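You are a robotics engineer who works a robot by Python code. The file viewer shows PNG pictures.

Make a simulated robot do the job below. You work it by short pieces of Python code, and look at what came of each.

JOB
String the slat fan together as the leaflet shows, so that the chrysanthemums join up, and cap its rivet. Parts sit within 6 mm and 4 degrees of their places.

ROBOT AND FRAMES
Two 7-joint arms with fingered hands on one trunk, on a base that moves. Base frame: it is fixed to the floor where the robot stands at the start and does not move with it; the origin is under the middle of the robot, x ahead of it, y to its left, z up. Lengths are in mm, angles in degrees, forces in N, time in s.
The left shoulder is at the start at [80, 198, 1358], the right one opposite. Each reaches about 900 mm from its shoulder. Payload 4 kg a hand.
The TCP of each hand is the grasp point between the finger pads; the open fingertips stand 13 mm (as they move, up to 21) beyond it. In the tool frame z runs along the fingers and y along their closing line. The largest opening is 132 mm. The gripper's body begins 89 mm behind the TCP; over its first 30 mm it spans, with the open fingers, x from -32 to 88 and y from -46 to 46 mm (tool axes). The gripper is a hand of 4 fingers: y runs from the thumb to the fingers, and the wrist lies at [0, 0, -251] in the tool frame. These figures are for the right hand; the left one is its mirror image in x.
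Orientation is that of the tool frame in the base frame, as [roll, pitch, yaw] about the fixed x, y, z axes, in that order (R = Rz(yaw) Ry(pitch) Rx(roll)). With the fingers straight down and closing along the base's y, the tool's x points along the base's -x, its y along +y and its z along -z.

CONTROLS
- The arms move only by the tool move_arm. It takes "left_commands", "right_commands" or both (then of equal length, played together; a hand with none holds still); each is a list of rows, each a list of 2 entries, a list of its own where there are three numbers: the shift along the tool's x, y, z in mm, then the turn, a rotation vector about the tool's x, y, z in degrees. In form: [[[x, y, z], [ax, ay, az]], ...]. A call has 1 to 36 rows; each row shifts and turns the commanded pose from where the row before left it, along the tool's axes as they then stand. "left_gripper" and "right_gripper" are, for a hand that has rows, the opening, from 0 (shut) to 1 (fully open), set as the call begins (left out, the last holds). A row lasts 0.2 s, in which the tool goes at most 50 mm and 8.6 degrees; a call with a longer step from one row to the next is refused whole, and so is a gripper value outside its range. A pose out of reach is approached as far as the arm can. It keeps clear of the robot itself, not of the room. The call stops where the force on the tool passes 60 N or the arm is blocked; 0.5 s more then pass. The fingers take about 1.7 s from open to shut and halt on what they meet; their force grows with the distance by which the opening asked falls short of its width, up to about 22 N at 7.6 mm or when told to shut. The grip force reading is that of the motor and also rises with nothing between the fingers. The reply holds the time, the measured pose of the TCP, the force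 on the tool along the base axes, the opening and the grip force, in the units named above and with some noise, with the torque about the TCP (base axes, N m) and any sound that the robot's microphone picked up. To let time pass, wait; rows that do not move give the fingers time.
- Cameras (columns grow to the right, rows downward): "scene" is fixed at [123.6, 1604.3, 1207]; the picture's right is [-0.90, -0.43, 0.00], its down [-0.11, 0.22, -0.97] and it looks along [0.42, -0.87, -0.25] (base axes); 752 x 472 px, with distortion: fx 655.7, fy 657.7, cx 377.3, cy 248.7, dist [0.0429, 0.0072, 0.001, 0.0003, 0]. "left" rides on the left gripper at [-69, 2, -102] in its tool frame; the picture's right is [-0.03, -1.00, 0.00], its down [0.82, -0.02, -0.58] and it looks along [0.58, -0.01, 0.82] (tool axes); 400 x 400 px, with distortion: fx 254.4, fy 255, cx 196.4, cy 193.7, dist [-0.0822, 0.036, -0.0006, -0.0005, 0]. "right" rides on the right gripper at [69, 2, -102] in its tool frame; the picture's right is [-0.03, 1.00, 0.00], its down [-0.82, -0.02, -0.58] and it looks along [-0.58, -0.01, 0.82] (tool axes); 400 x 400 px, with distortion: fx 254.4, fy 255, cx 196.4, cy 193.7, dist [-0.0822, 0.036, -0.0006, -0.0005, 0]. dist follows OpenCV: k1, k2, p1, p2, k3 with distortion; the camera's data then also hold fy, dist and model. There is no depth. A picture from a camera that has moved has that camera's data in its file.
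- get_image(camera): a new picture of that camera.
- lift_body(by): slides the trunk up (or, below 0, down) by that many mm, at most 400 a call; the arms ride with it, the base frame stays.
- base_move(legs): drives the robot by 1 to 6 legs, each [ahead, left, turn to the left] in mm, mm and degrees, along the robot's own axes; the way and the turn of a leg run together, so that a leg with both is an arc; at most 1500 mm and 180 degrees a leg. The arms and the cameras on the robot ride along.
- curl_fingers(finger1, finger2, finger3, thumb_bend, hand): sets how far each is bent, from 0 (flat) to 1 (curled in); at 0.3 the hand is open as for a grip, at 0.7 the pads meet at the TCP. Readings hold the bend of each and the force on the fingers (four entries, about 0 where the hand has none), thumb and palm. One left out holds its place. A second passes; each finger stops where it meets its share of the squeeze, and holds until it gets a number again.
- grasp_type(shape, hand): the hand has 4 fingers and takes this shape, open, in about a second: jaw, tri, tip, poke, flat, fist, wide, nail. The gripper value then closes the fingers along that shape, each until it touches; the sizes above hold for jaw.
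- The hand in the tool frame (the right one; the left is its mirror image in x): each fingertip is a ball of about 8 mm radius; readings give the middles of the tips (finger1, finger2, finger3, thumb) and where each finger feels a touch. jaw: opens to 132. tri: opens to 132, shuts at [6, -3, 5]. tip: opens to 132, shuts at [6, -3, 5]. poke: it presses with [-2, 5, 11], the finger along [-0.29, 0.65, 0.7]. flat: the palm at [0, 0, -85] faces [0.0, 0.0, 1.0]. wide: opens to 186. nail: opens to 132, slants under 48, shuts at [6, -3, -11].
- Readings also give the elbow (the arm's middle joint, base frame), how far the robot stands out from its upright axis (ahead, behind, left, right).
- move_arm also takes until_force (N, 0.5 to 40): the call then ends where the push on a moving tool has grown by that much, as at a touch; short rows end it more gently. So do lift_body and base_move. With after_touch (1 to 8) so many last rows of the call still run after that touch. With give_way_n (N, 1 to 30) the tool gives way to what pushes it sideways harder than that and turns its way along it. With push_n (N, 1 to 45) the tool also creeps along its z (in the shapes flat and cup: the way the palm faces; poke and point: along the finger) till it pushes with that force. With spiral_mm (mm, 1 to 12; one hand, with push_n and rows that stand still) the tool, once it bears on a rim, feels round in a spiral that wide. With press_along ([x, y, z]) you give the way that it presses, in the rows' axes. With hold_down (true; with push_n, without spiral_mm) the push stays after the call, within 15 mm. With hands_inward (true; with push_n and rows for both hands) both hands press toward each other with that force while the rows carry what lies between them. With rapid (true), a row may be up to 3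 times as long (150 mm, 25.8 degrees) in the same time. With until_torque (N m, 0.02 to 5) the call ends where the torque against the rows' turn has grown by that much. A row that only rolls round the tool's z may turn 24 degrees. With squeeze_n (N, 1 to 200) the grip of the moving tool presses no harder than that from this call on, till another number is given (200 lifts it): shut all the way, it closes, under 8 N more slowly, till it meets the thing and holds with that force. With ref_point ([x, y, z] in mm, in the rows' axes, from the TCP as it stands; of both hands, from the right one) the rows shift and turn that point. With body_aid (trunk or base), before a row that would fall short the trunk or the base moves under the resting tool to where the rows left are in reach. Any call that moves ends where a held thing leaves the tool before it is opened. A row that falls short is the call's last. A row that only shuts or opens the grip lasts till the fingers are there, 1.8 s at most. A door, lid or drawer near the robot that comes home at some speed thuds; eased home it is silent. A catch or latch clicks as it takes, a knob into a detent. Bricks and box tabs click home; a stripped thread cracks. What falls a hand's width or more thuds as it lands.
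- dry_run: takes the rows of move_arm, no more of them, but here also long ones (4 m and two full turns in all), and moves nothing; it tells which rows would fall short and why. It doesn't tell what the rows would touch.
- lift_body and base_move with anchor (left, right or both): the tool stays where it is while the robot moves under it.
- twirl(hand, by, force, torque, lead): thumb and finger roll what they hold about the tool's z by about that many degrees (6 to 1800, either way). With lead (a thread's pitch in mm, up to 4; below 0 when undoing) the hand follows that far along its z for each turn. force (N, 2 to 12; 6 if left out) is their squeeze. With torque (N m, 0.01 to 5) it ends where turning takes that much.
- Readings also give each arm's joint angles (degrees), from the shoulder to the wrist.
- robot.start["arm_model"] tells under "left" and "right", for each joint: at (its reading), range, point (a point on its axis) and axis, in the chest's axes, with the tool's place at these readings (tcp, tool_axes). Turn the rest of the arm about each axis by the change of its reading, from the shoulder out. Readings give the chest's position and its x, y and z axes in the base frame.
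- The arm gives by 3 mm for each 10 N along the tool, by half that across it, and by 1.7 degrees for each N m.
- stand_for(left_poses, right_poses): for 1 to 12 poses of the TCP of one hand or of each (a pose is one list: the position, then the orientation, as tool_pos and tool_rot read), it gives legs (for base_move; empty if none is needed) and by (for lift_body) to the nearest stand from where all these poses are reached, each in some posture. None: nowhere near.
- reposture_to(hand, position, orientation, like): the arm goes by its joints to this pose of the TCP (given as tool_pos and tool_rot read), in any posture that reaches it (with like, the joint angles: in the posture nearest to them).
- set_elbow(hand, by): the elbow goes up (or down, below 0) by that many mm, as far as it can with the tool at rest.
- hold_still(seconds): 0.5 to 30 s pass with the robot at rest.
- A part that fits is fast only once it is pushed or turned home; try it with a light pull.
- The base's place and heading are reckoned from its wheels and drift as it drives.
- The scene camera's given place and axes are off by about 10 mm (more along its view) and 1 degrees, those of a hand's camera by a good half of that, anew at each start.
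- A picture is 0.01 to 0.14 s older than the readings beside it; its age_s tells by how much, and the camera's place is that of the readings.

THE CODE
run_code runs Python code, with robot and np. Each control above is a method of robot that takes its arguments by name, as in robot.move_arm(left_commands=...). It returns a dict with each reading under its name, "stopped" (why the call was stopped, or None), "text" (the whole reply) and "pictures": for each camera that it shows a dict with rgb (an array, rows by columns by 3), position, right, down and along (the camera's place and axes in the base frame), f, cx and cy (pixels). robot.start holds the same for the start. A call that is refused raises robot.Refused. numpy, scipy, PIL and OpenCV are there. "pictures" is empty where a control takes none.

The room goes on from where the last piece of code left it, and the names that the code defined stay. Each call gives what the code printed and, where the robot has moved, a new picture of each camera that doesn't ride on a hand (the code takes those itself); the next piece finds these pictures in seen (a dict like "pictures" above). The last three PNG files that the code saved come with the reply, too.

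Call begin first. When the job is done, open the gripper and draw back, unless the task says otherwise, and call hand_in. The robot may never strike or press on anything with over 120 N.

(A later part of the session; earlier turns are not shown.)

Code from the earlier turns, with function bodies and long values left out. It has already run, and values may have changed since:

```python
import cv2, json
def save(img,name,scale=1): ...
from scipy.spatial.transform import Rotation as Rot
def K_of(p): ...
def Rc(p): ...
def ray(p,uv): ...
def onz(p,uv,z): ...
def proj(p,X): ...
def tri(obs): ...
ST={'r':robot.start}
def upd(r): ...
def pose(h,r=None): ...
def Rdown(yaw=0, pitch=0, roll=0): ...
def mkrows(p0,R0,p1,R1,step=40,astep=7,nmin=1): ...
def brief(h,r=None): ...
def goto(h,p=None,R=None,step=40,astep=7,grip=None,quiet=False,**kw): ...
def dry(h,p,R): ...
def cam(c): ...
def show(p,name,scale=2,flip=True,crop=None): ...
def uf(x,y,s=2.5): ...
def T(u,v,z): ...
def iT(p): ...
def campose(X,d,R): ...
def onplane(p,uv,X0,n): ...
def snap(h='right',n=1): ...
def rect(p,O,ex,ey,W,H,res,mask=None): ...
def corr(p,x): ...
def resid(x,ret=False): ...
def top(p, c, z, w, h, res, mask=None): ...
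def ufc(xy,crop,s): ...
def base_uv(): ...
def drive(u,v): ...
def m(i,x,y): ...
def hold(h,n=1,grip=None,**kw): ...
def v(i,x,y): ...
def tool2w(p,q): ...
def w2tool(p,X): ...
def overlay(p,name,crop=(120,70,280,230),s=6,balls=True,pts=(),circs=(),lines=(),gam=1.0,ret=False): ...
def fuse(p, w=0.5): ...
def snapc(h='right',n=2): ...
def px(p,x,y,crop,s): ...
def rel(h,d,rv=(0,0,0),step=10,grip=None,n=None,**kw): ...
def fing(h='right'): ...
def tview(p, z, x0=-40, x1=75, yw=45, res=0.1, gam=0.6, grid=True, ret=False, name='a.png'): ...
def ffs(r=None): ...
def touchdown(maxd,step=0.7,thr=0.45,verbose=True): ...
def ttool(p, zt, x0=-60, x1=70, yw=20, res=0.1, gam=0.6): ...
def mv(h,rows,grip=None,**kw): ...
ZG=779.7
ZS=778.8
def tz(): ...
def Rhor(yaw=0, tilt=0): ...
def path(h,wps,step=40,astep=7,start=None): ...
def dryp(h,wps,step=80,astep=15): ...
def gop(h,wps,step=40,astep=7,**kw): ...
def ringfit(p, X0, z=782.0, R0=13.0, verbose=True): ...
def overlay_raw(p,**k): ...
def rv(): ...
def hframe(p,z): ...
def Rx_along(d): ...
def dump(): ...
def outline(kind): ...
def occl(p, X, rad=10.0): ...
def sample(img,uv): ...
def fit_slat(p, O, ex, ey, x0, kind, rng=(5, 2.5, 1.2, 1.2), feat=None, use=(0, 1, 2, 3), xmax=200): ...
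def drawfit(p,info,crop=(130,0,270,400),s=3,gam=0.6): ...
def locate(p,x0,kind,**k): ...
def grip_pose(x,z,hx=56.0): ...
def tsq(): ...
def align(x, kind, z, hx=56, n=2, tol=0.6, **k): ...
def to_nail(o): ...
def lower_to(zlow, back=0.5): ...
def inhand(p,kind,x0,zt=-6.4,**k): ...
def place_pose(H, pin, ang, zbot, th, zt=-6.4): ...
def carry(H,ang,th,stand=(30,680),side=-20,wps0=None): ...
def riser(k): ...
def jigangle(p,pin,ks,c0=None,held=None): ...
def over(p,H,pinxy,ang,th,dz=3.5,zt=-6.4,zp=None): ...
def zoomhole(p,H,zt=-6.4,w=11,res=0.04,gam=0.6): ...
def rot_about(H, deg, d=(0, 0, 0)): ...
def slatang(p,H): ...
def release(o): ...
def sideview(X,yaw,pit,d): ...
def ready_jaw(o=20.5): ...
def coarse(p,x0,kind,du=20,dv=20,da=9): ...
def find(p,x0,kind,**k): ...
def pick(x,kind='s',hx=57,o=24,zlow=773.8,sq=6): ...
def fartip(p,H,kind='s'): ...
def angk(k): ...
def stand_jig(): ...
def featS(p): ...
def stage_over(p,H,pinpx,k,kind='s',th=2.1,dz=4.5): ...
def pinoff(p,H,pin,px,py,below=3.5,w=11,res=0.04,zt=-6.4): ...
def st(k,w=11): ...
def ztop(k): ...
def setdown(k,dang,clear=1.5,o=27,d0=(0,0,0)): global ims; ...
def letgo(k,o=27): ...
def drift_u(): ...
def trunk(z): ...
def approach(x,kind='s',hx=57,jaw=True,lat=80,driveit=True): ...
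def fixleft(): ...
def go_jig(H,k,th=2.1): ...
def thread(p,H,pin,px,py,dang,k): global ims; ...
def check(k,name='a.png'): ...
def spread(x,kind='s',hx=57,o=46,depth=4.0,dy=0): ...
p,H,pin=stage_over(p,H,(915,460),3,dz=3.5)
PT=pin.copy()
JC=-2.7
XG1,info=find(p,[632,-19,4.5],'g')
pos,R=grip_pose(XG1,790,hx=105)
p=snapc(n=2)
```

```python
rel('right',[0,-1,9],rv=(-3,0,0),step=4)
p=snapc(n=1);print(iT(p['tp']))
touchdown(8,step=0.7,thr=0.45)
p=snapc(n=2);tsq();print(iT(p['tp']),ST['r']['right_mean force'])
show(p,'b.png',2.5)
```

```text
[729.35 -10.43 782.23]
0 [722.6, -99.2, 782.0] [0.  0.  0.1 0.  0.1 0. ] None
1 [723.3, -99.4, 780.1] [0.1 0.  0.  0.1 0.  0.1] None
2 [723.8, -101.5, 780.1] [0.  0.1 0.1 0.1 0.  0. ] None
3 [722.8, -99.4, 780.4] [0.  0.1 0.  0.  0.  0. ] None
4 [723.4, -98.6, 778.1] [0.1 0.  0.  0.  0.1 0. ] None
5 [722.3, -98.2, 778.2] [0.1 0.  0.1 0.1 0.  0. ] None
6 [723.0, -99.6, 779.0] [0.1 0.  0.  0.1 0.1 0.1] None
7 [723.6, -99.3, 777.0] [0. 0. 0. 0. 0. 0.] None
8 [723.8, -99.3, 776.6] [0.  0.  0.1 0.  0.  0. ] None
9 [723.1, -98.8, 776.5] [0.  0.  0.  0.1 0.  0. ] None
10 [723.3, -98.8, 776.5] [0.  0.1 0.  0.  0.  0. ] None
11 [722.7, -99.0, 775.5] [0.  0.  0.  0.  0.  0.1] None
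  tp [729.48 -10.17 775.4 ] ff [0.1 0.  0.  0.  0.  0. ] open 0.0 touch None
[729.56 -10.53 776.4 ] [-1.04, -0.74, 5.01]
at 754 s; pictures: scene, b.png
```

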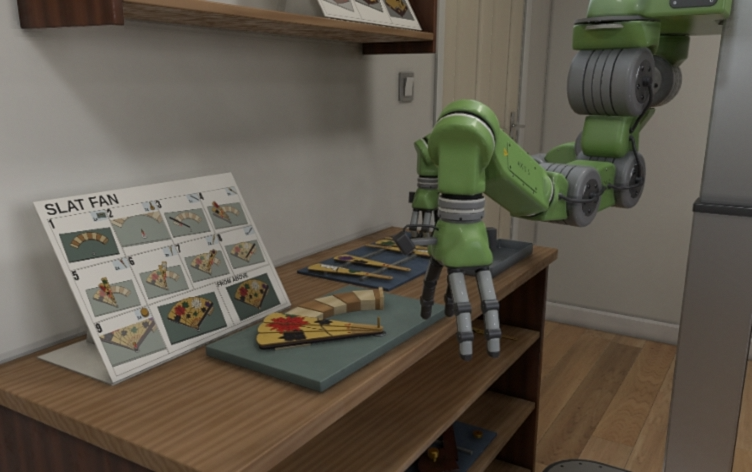

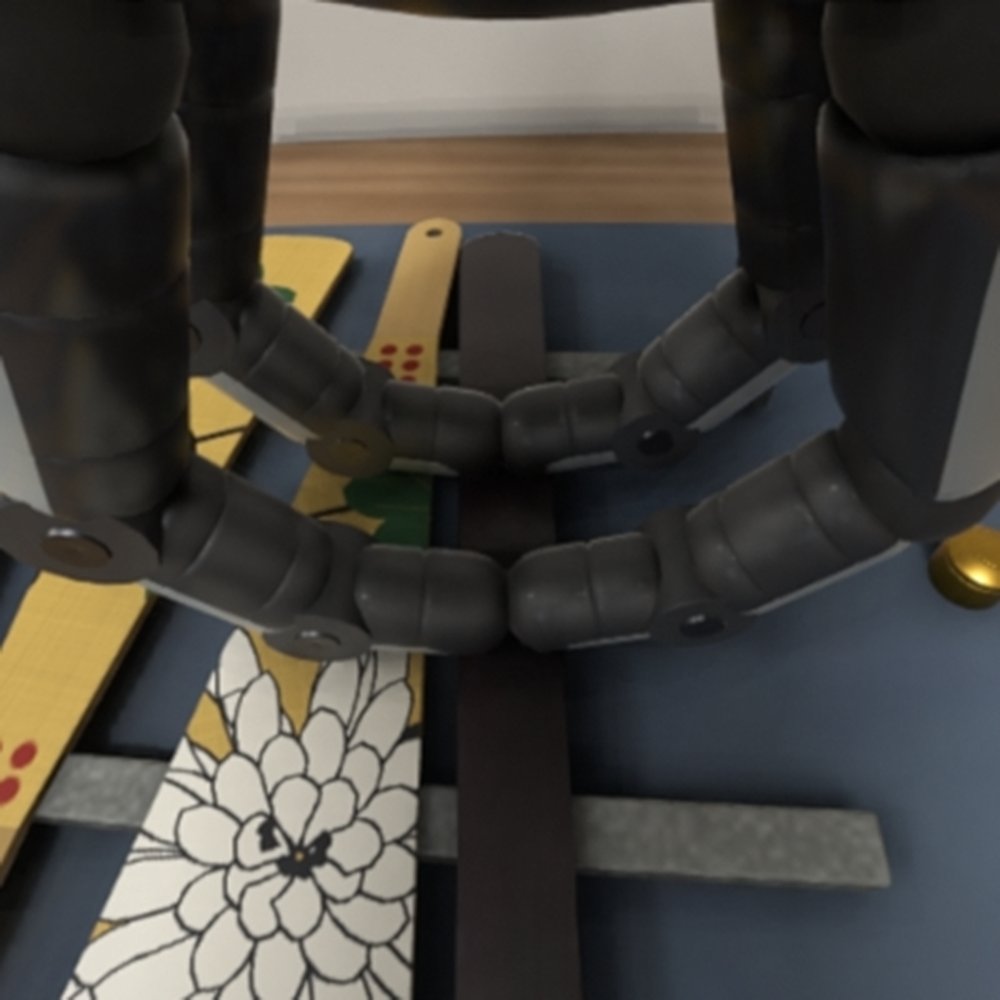

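```python
def F(): 
    r=upd(robot.hold_still(seconds=0.5));return np.array(r['right_mean force'])
print(F())
rel('right',[0,0,-0.6]);print(F())
def wrel(d,rv=(0,0,0),**k):
    # shift given in table axes
    pp=snapc(n=1);return rel('right',pp['tR'].inv().apply(T(*d)),rv,**k)
wrel((0,-8,0),step=2);print(F())
p=snapc(n=2);show(p,'b.png',2.5);print(iT(p['tp']))
```

```text
[-1.71 -0.71  4.81]
[-1.34 -0.74  4.7 ]
[0.19 1.02 2.84]
[729.05 -17.96 776.83]
at 758 s; pictures: scene, b.png
```

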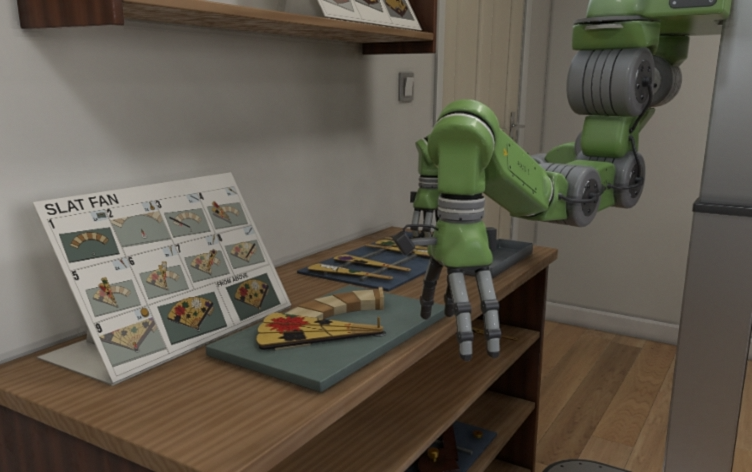

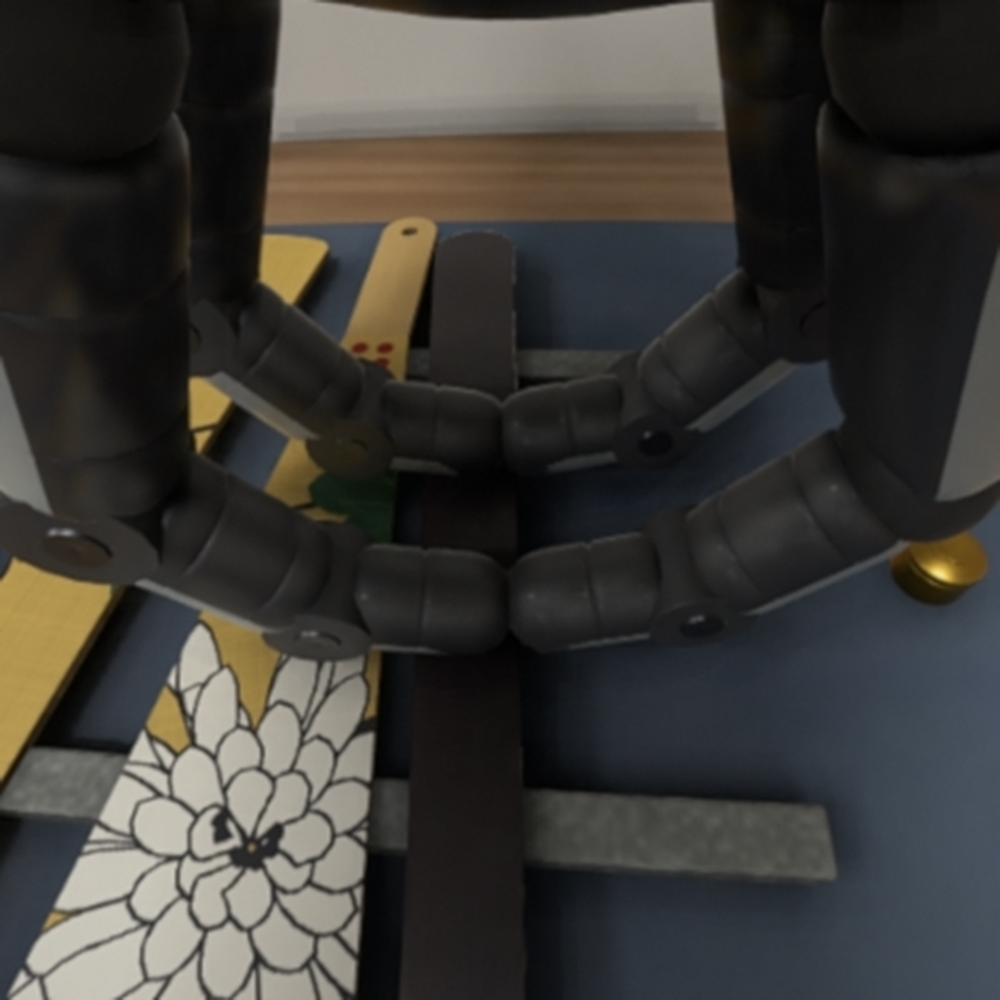

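```python
wrel((0,0,35),step=8)
ready_jaw(24)
p=snapc(n=3);print(iT(p['tp']));print(ST['r']['text'][:1800])
save(overlay(p,'x',crop=(120,120,290,290),s=6,balls=False,ret=True,gam=0.6),'a.png');show(p,'b.png',2.5)
```

```text
[729.78 -17.99 810.73]
time: 765.0
left_tool_pos: [371.8, 792.9, 887.0]
left_tool_rot: [-179.9, -0.2, -141.7]
left_wrist_force: [-0.3, -0.2, -0.7]
left_mean force: [-0.04, 0.08, -0.1]
left_torque: [-0.03, 0.0, 0.01]
left_opening: 132.0
left_gripper_force: 0.0
left_shape: jaw
left_bend: [0.3, 0.3, 0.3, 0.3]
left_finger forces: [0.0, 0.0, 0.0, 0.0, 0.0, 0.0]
left_fingertips: [[-18.0, 74.0, 5.8], [18.0, 73.4, 4.8], [18.4, -73.2, 5.0], [-17.6, -74.4, 5.7]]
left_joint angles: [79.2, -9.3, 86.0, 40.4, 71.0, -160.4, 127.7]
left_elbow: [279.2, 518.9, 1033.5]
right_tool_pos: [722.9, -106.5, 810.3]
right_tool_rot: [177.2, 0.5, 177.0]
right_wrist_force: [-0.1, 0.3, -0.2]
right_mean force: [0.31, 0.02, 0.09]
right_torque: [0.02, 0.0, 0.01]
right_opening: 25.4
right_gripper_force: 0.0
right_shape: jaw
right_bend: [0.62, 0.63, 0.63, 0.62]
right_finger forces: [0.1, 0.0, 0.0, 0.0, 0.0, 0.1]
right_fingertips: [[17.7, 19.4, 4.6], [-17.5, 20.6, 5.2], [-18.1, -20.3, 5.1], [17.3, -19.8, 4.7]]
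right_joint angles: [4.1, 32.3, 22.8, 54.5, 128.4, 141.0, 27.7]
right_elbow: [423.0, -58.0, 994.5]
trunk travel left (down, up): [-610.0, 230.0]
robot x, y, heading: [127.9, 198.2, -7.6]
stands out: [688.0, 275.0, 700.0, 293.0]
chest position: [130.2, 197.7, 1203.4]
chest axes: [[0.9913, -0.1319, -0.002], [0.1319, 0.9913, -0.001], [0.0021, 0.0007, 1.0]]
stops so far: 1
at 765 s; pictures: scene, a.png, b.png
```

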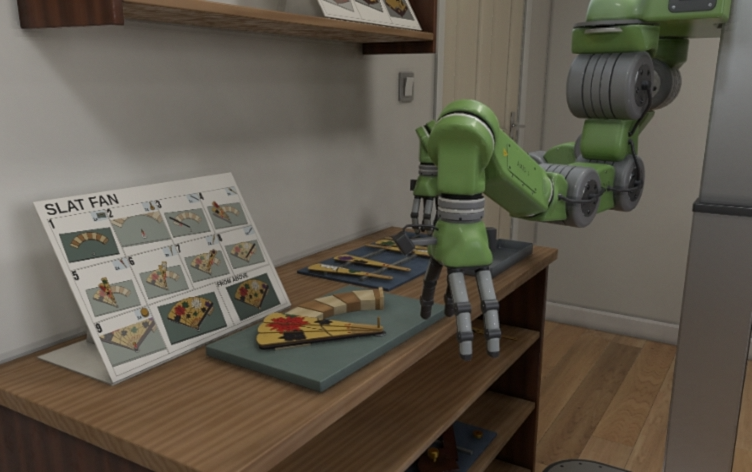

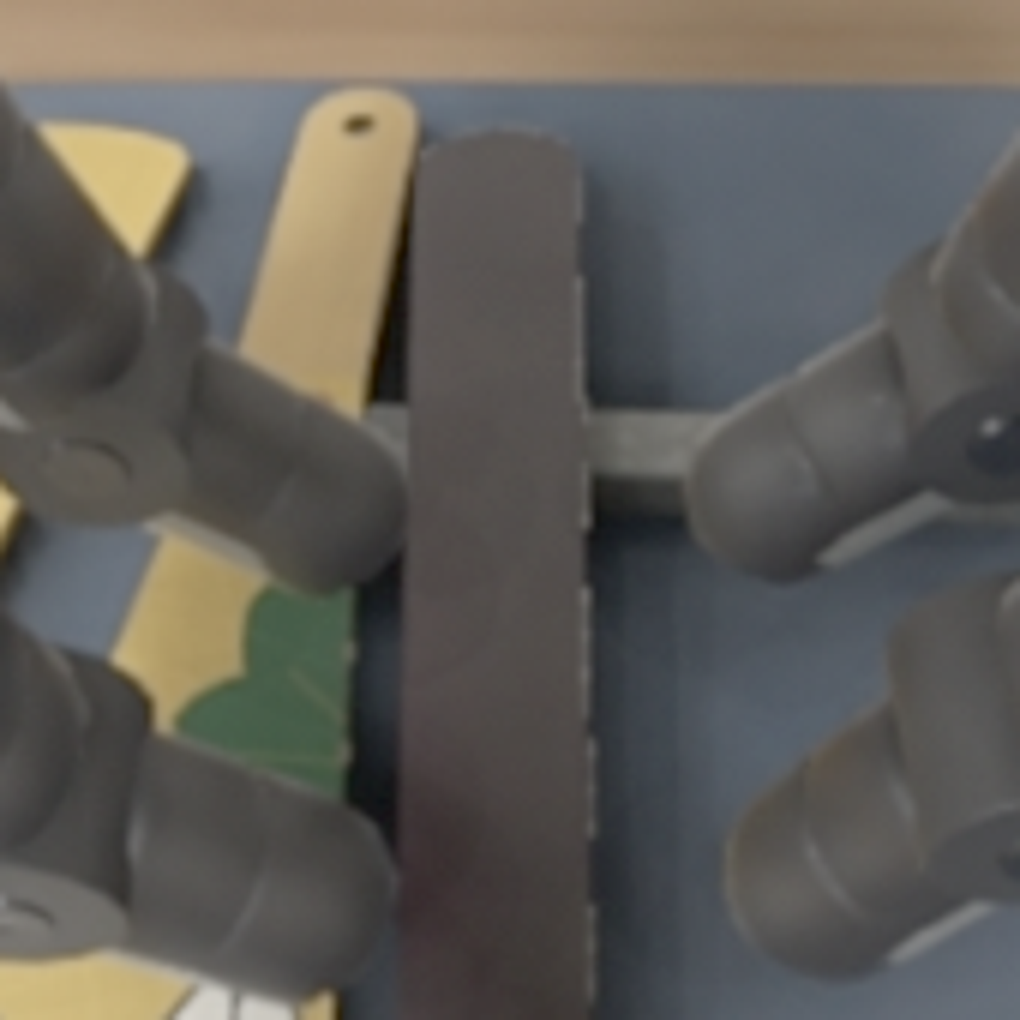

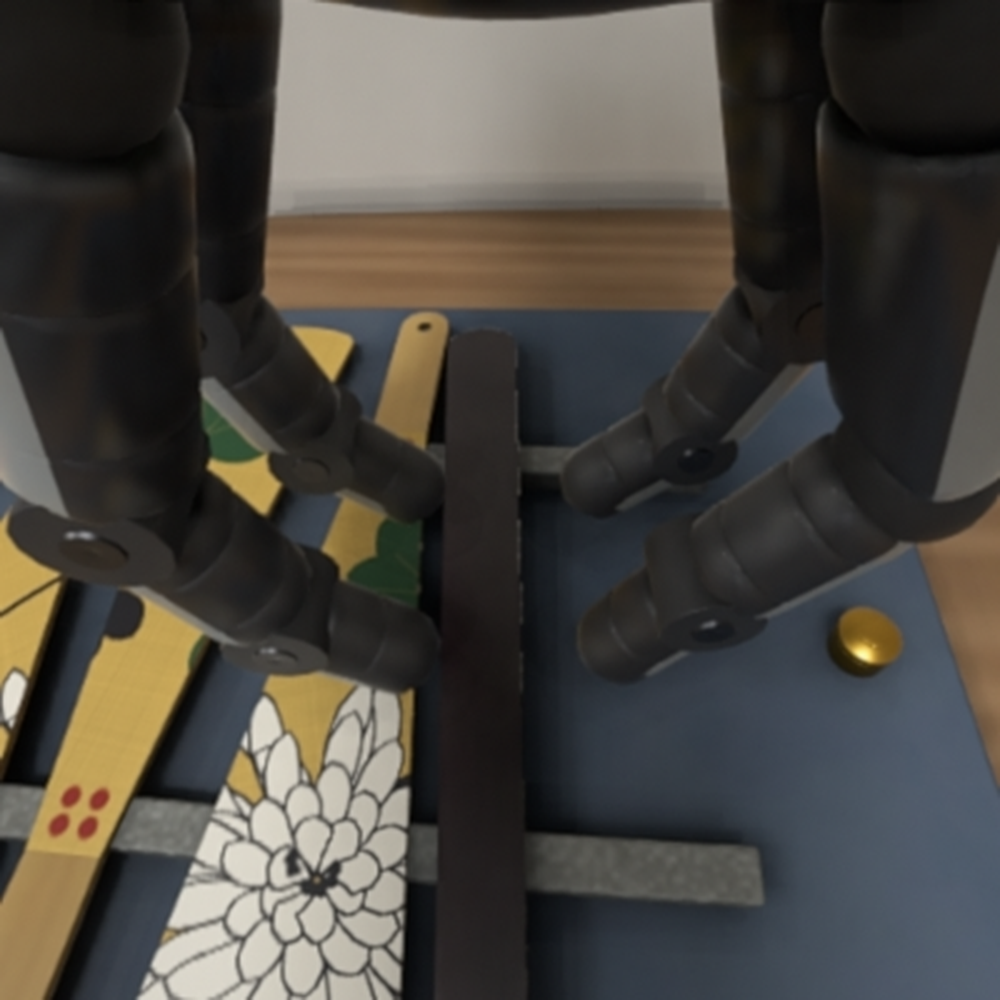

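```python
pos,R=grip_pose(XG1,800,hx=105)
pos=pos+R.apply([0,-9.5,0])
R=R*Rot.from_euler('x',2,degrees=True)
p=snapc(n=1)
d=p['tR'].inv().apply(pos-p['tp']);rv_=np.degrees((p['tR'].inv()*R).as_rotvec());print(d,rv_)
rel('right',d,rv_,step=5)
p=snapc(n=3);print(iT(p['tp']))
tips=np.array(ST['r']['right_fingertips']);print([iT(tool2w(p,t)).round(1) for t in tips])
show(p,'b.png',2.5);tview(p,ZG,x0=-120,x1=72,yw=60,res=0.2,gam=0.7,name='c.png')
```

```text
[ 1.41 -3.   10.58] [4.79 0.45 0.18]
[729.41 -20.52 799.16]
[array([710.4,  -2.6, 794. ]), array([745.4,   1.1, 793.2]), array([748.9, -39.7, 794.7]), array([713.5, -41.6, 795.2])]
at 767 s; pictures: scene, b.png, c.png
```

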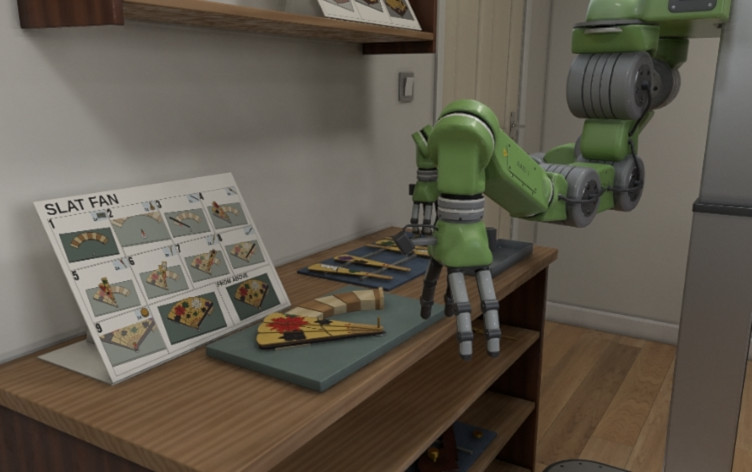

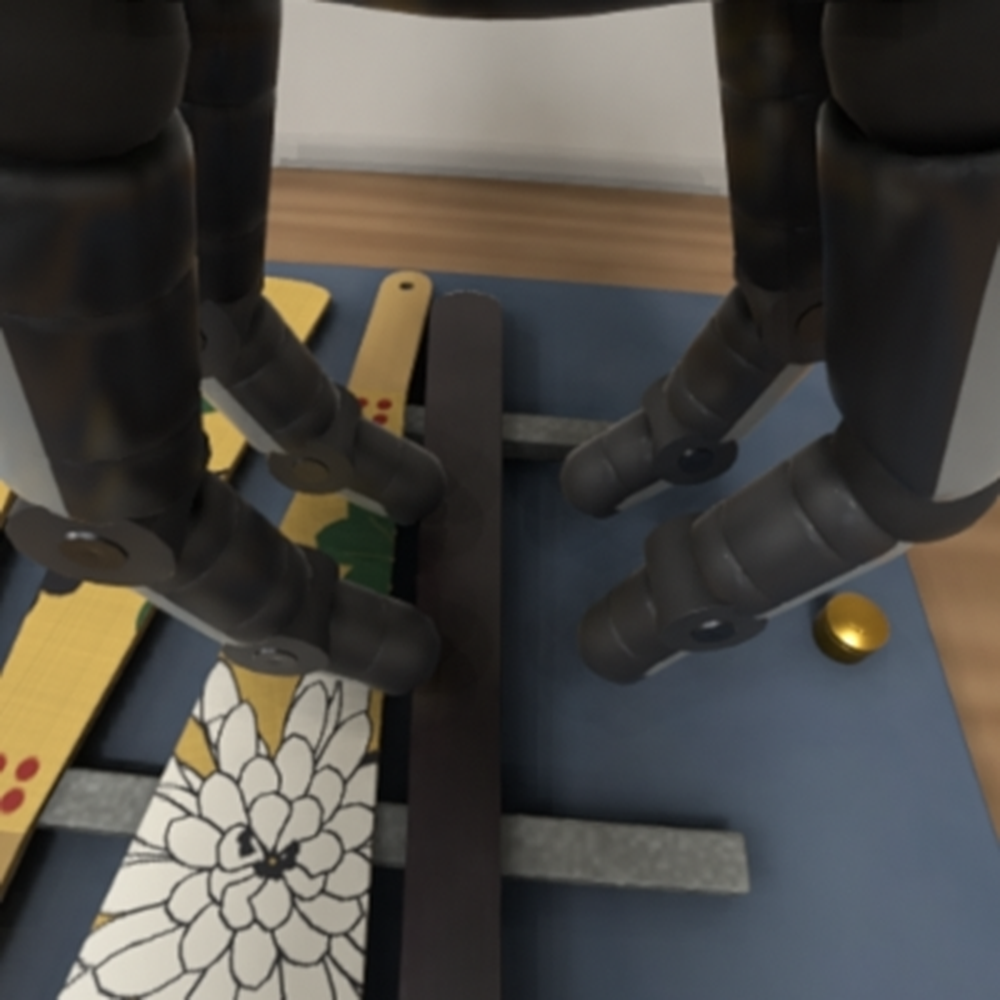

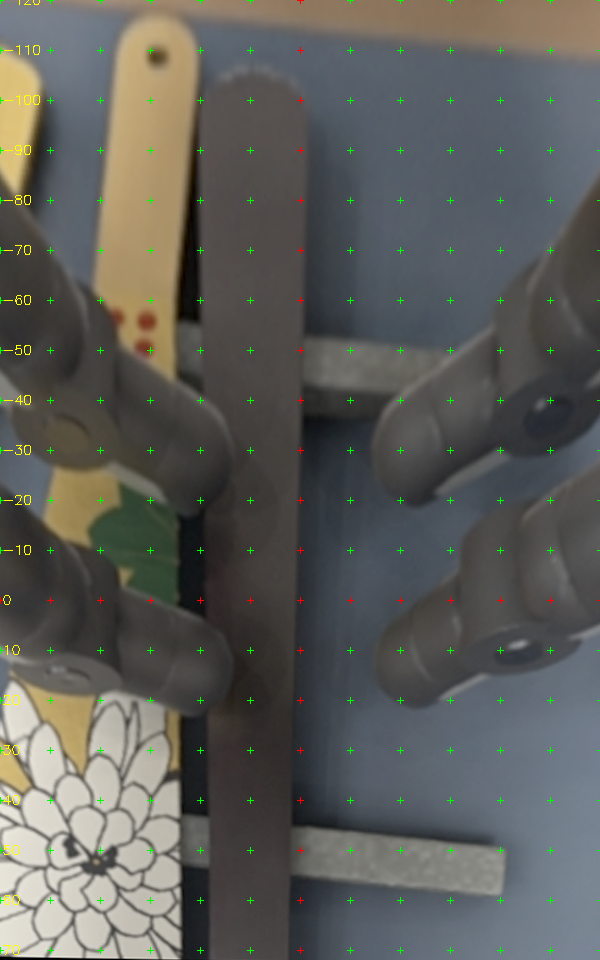

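```python
rel('right',[0,0,3.5],step=2);print(F(),ffs())
for i in range(4):
    rel('right',[0,0,0.7]);f=F();print(f,ffs(),iT(snapc(n=1)['tp']))
    if f[2]>0.8 or ffs().max()>0.4: break
wrel((0,-8,0),step=2);print(F(),ffs())
p=snapc(n=2);show(p,'b.png',2.5);print(iT(p['tp']))
```

```text
[0.24 0.08 0.11] [0.  0.  0.1 0.1 0.  0. ]
[-0.13 -0.15  0.07] [0.1 0.  0.1 0.  0.  0.1] [728.83 -21.75 794.95]
[ 0.41 -0.08  0.8 ] [1.3 0.  0.  0.  0.  0. ] [728.35 -21.27 794.43]
[0.21 0.1  0.74] [0.5 0.  0.1 0.  0.1 0.1]
[729.   -29.69 794.71]
at 774 s; pictures: scene, b.png
```

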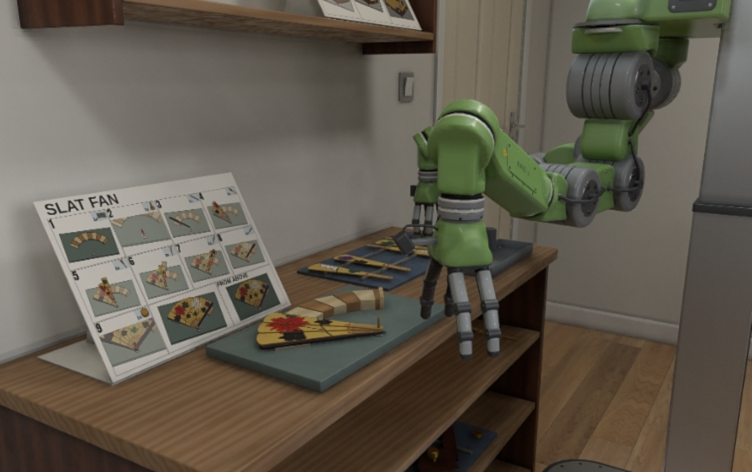

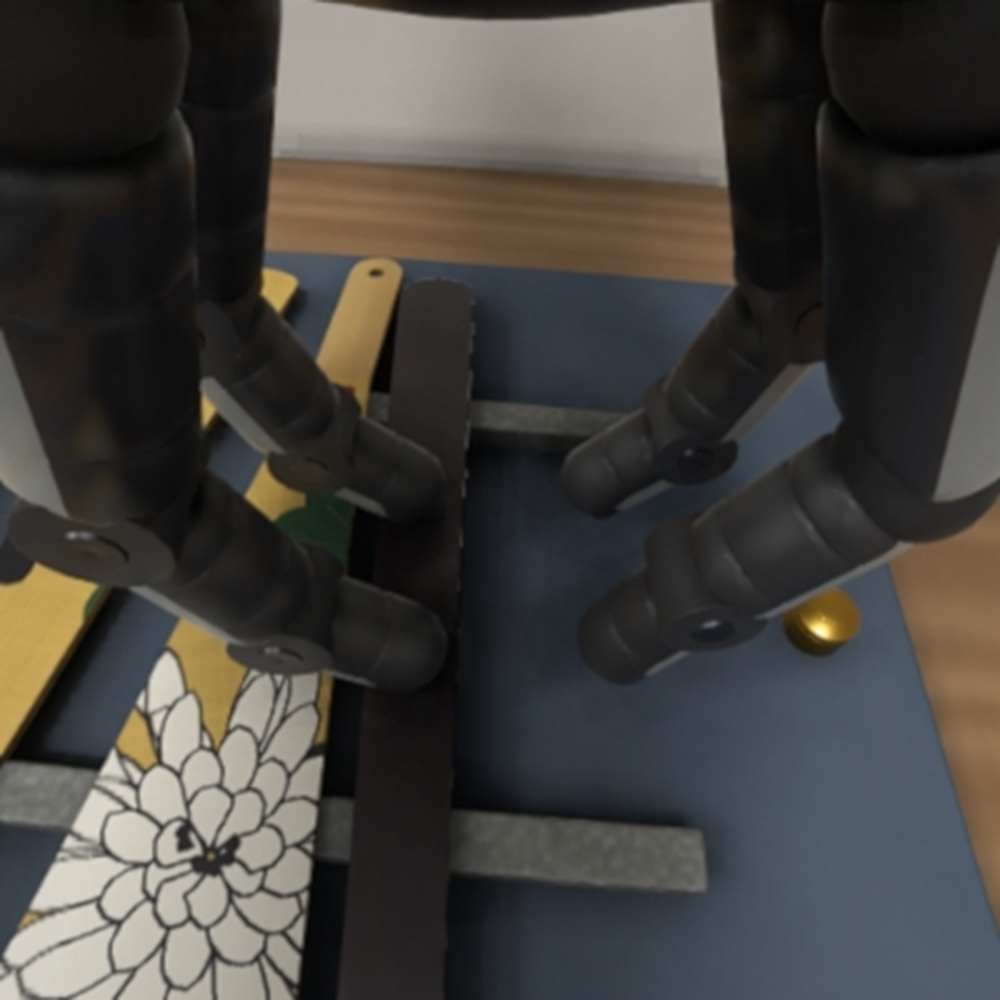

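```python
rel('right',[0,0,-4],step=2);wrel((-1,14,0),step=5);rel('right',[0,0,3.2],step=2);print(F(),ffs(),iT(snapc(n=1)['tp']))
for i in range(5):
    rel('right',[0,0,0.6]);f=F();print(f,ffs(),iT(snapc(n=1)['tp']))
    if f[2]>0.8 or ffs().max()>0.5: break
p=snapc(n=2);show(p,'a.png',2.5)
for i in range(4):
    wrel((0.1,-1.5,-0.3 if i<3 else 0));f=F();print('slide',f,ffs(),iT(snapc(n=1)['tp']))
wrel((0.3,-5,0),step=1.5);print(F(),ffs())
p=snapc(n=2);show(p,'b.png',2.5);print(iT(p['tp']))
```

```text
[-0.17  0.16  0.21] [0.  0.1 0.  0.  0.  0. ] [727.94 -15.77 795.43]
[-0.24  0.15  0.28] [0.  0.1 0.  0.  0.1 0. ] [729.26 -15.68 794.79]
[-0.2  -0.26  0.07] [0.1 0.  0.  0.  0.  0. ] [728.67 -16.51 793.32]
[ 0.01  0.   -0.1 ] [0.  0.  0.  0.  0.  0.1] [728.09 -15.21 793.27]
[-0.09  0.33  0.12] [0.  0.1 0.1 0.  0.1 0. ] [727.99 -15.61 791.94]
[-0.16 -0.43  0.02] [0.1 0.5 0.  0.  0.  0. ] [728.15 -15.37 791.67]
slide [ 0.23 -0.42  0.98] [0.  0.9 0.1 0.  0.  0. ] [727.51 -17.74 791.75]
slide [ 0.06 -0.21  0.04] [0.1 0.  0.  0.  0.  0.1] [728.04 -18.58 790.95]
slide [0.1  0.21 0.25] [0.  0.1 0.  0.1 0.  0.1] [728.85 -20.64 790.44]
slide [ 0.01  0.29 -0.22] [0.1 0.1 0.  0.1 0.  0.1] [729.3  -22.09 790.28]
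[0.33 0.03 0.58] [0.1 0.2 0.  0.  0.  0.1]
[729.27 -26.85 791.25]
at 797 s; pictures: scene, a.png, b.png
```

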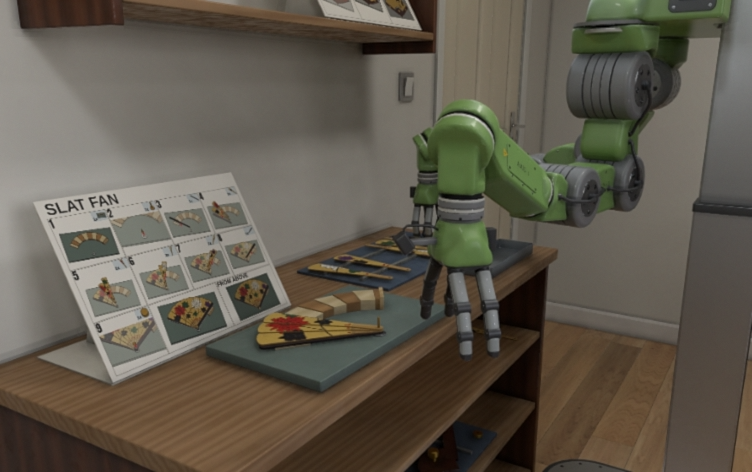

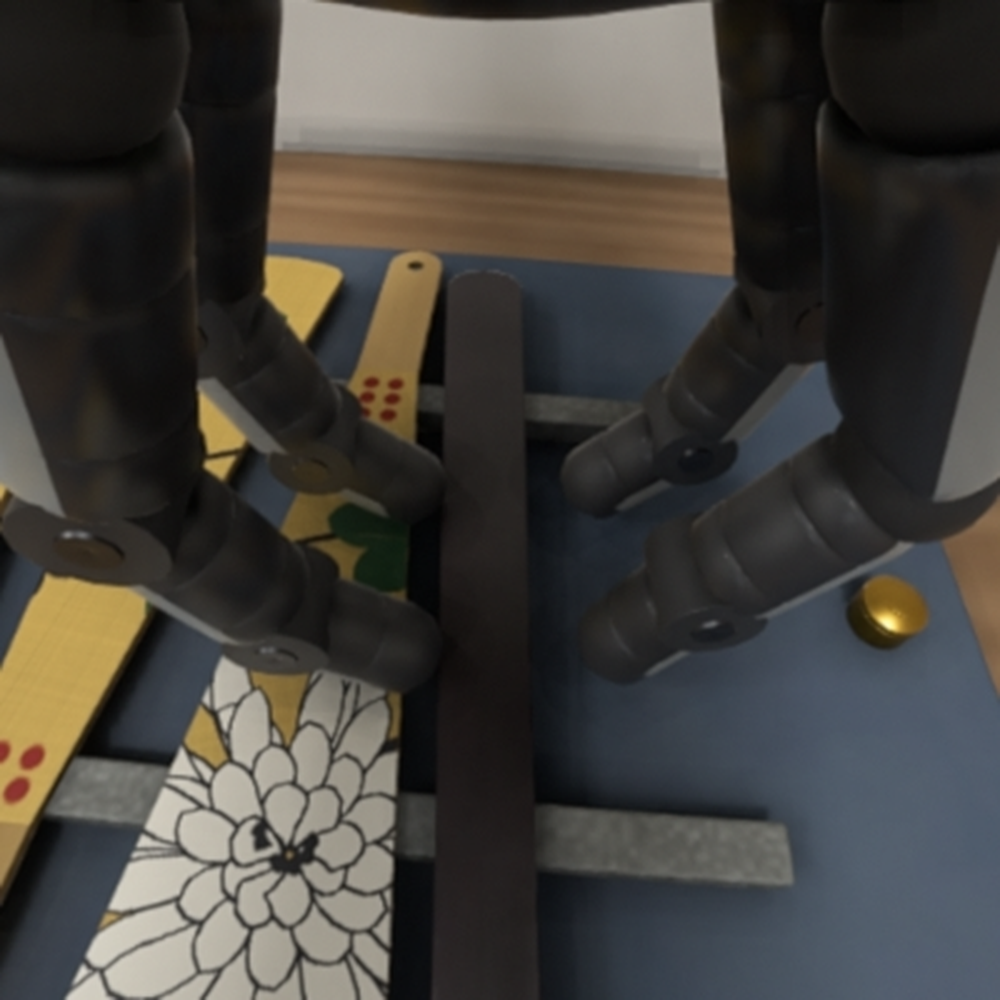

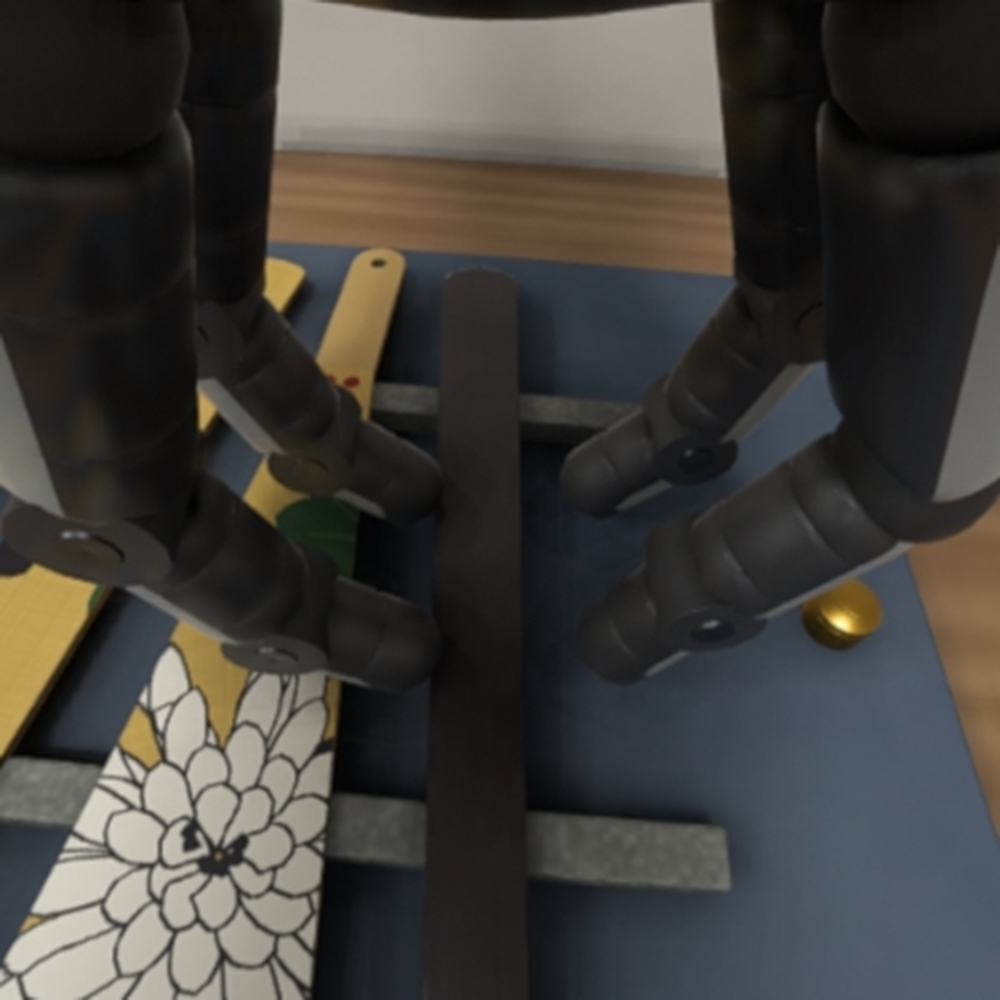

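```python
wrel((0,-19,0),rv=(0,0,3.5),step=2.5);print(F(),ffs())
wrel((0,3,0));wrel((0,0,25),step=6);wrel((-42,25,0),rv=(-2,0,0),step=15)
p=snapc(n=2);show(p,'b.png',2.5);print(iT(p['tp']))
XG1,info=find(p,[623,-40,0.3],'g')
tview(p,ZS,x0=-200,x1=72,yw=120,res=0.3,gam=0.8,name='c.png')
```

```text
[-0.01  0.31 -0.3 ] [0.  0.  0.  0.  0.1 0. ]
[685.4  -17.91 817.06]
coarse [624.  -37.   -1.2]
fit [623.19 -37.38  -1.24] n 115 39 rms 0.16 dw [-0.21  0.3   0.24]
at 805 s; pictures: scene, b.png, c.png
```

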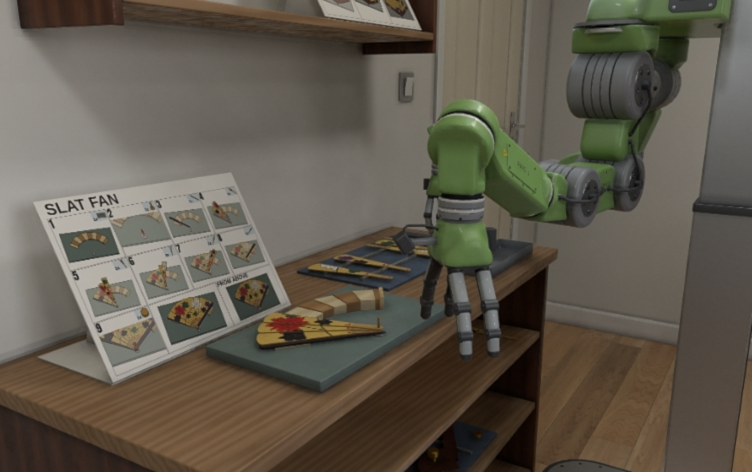

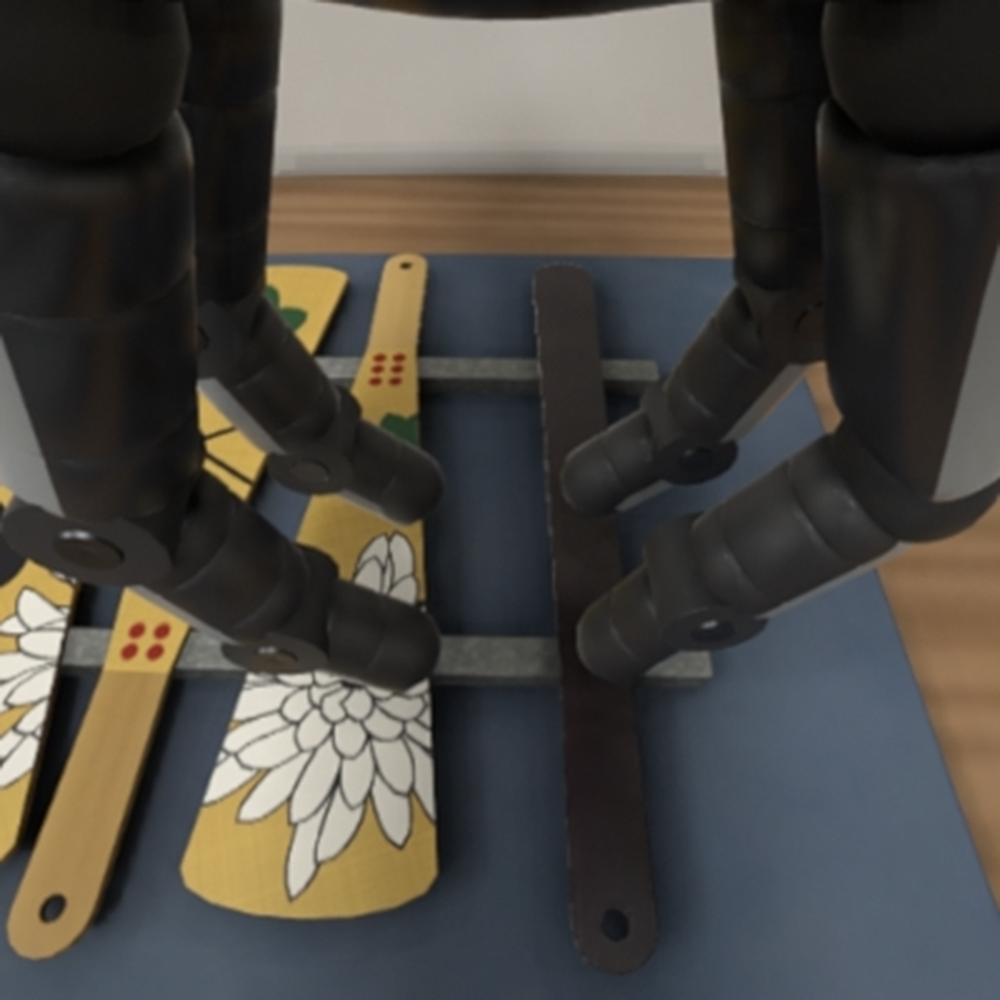

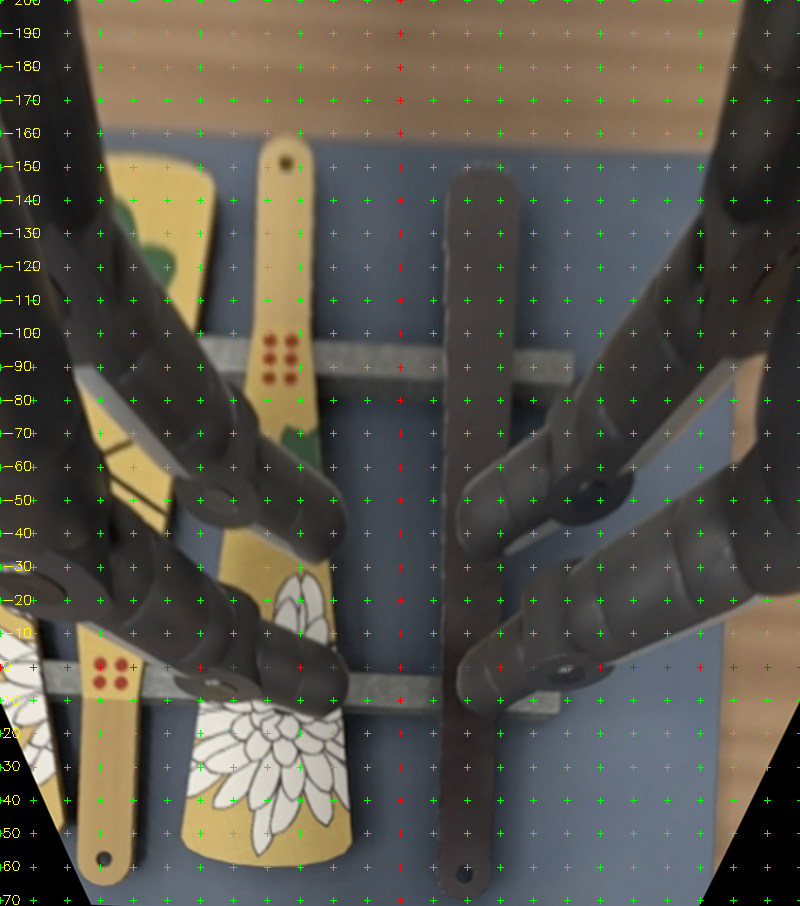

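```python
PT=pin.copy();print(iT(PT),JC)
wrel((0,0,25),step=15)
hold('right',1,0.4);hold('right',1,20.5/132);upd(robot.hold_still(seconds=1.2))
x2,p=approach(np.array([627,71,-1.3]),driveit=False);fixleft();tsq()
tview(p,ZS,x0=-160,x1=72,yw=90,res=0.25,gam=0.8,name='c.png')
```

```text
[485.63 665.17 813.2 ] -2.7
chest 1251.3 left z 927.0
coarse [628.    71.    -2.05]
fit [628.87  70.45  -2.  ] n 118 39 rms 0.07 dw [0.   0.23 0.22]
[-7.0, 15.8, 35.6, 54.7, 130.2, 134.4, 47.8] [130.1, 198.8, 1255.3]
left z 927.0
  tp [684.23  71.12 815.2 ] ff [0.1 0.  0.  0.  0.  0. ] open 21.7 touch None
at 813 s; pictures: scene, a.png, c.png
```

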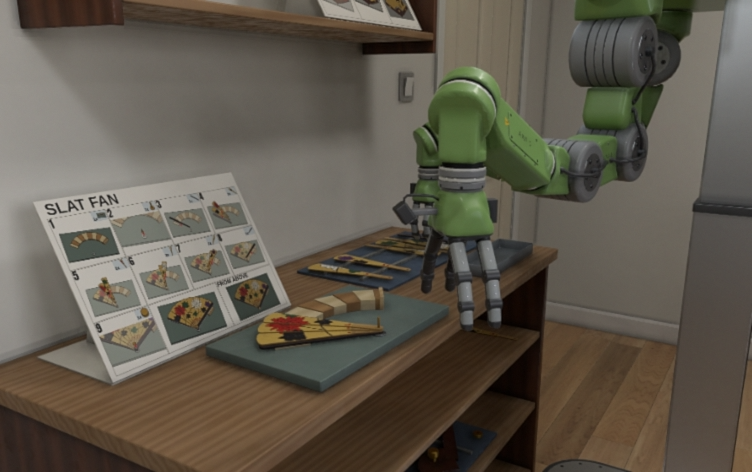

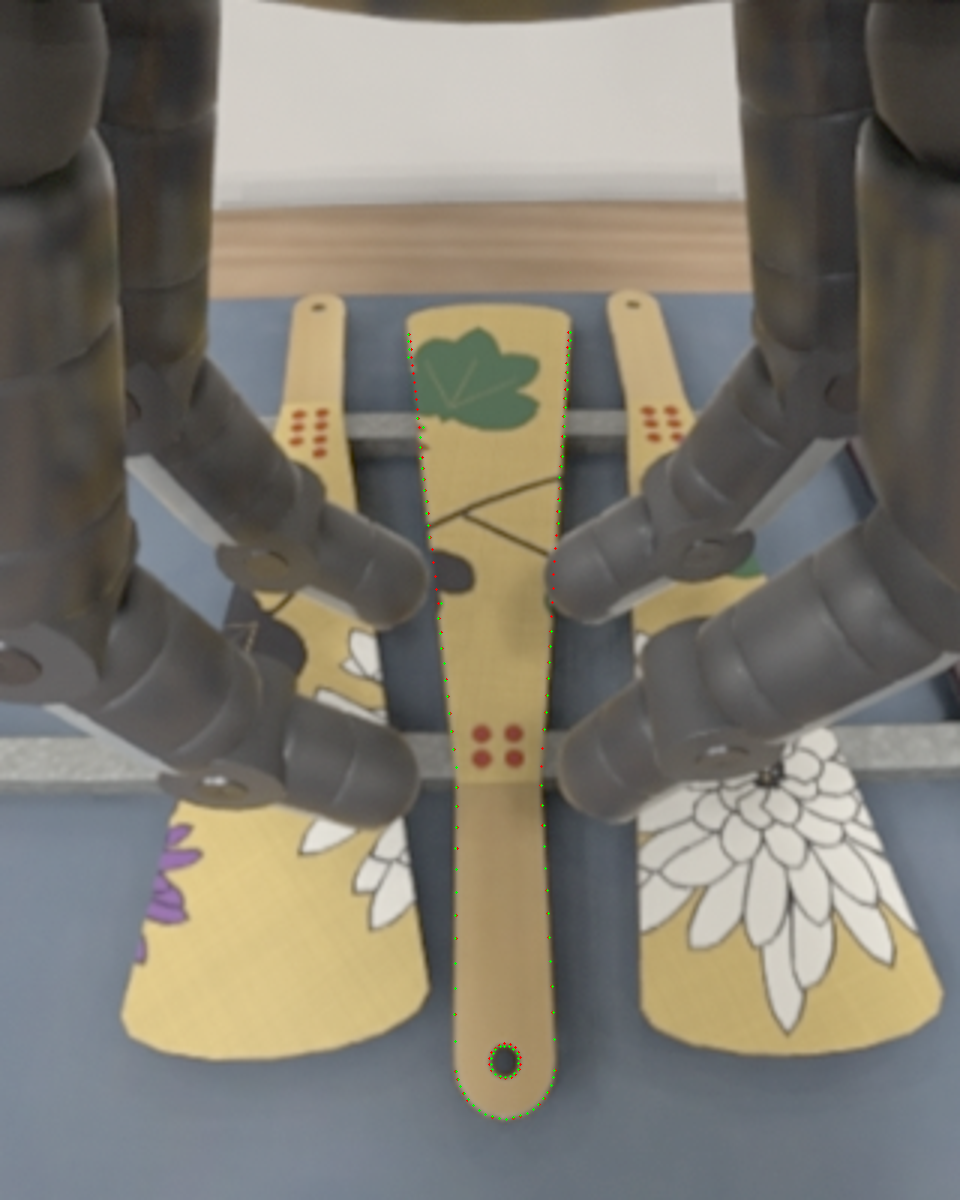

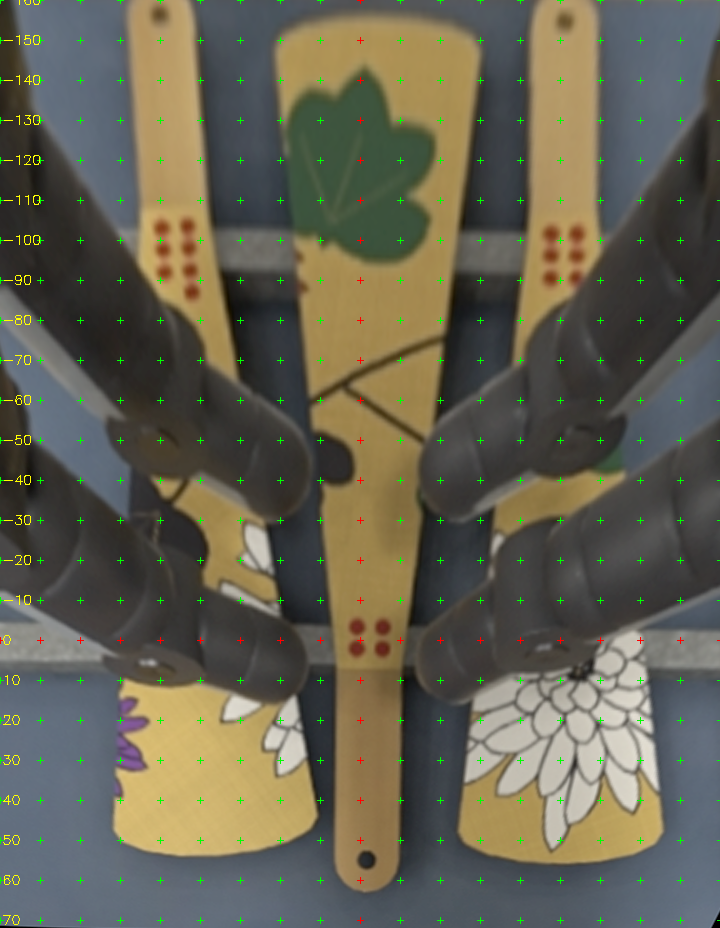

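```python
def mvto(pos,R,**k):
    pp=snapc(n=1);d=pp['tR'].inv().apply(pos-pp['tp']);rv_=np.degrees((pp['tR'].inv()*R).as_rotvec())
    rows=mkrows(pp['tp'],pp['tR'],pos,R,k.pop('step',10),5);return mv('right',rows,**k)
def nudge_pose(c,deg,side,zb,tilt=12):
    # side=+1: left balls (tool +y), -1: right balls; ball bottoms at height zb over c
    R=Rx_along(-T(np.cos(np.radians(deg)),np.sin(np.radians(deg)),0))*Rot.from_euler('x',side*tilt,degrees=True)
    b=np.array([0,side*(ST['r']['right_opening']/2+8)-0.3,5])
    return np.r_[c[:2],zb+8]-R.apply(b),R
o_,ex_,ey_=hframe(p,ZS);cg=o_-43*ex_+18.9*ey_;print(iT(cg))
pos,R=nudge_pose(cg,6.6,-1,ZS+5)
mvto(pos+[0,0,12],R);mvto(pos,R,step=5)
p=snapc(n=2);tips=np.array(ST['r']['right_fingertips']);print([iT(tool2w(p,t)).round(1) for t in tips])
im=(255*(p['rgb']/255.)**0.7).astype(np.uint8);im=cv2.resize(im,None,fx=3,fy=3,interpolation=cv2.INTER_CUBIC)
for t in tips[2:]:
    w=tool2w(p,t);w[2]=ZS
    for a in np.linspace(0,6.28,20):
        q=np.ravel(proj(p,w+5.3*np.array([np.cos(a),np.sin(a),0])));cv2.circle(im,(int(q[0]*3+1),int(q[1]*3+1)),1,(255,0,0),-1)
save(im[300:1100,200:1000],'a.png')
```

```text
[727.1   88.82 778.8 ]
[array([705. , 121.9, 799.1]), array([742.2, 126.5, 798.3]), array([745.3,  92.6, 790.6]), array([709.6,  87.9, 791.4])]
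at 817 s; pictures: scene, a.png
```

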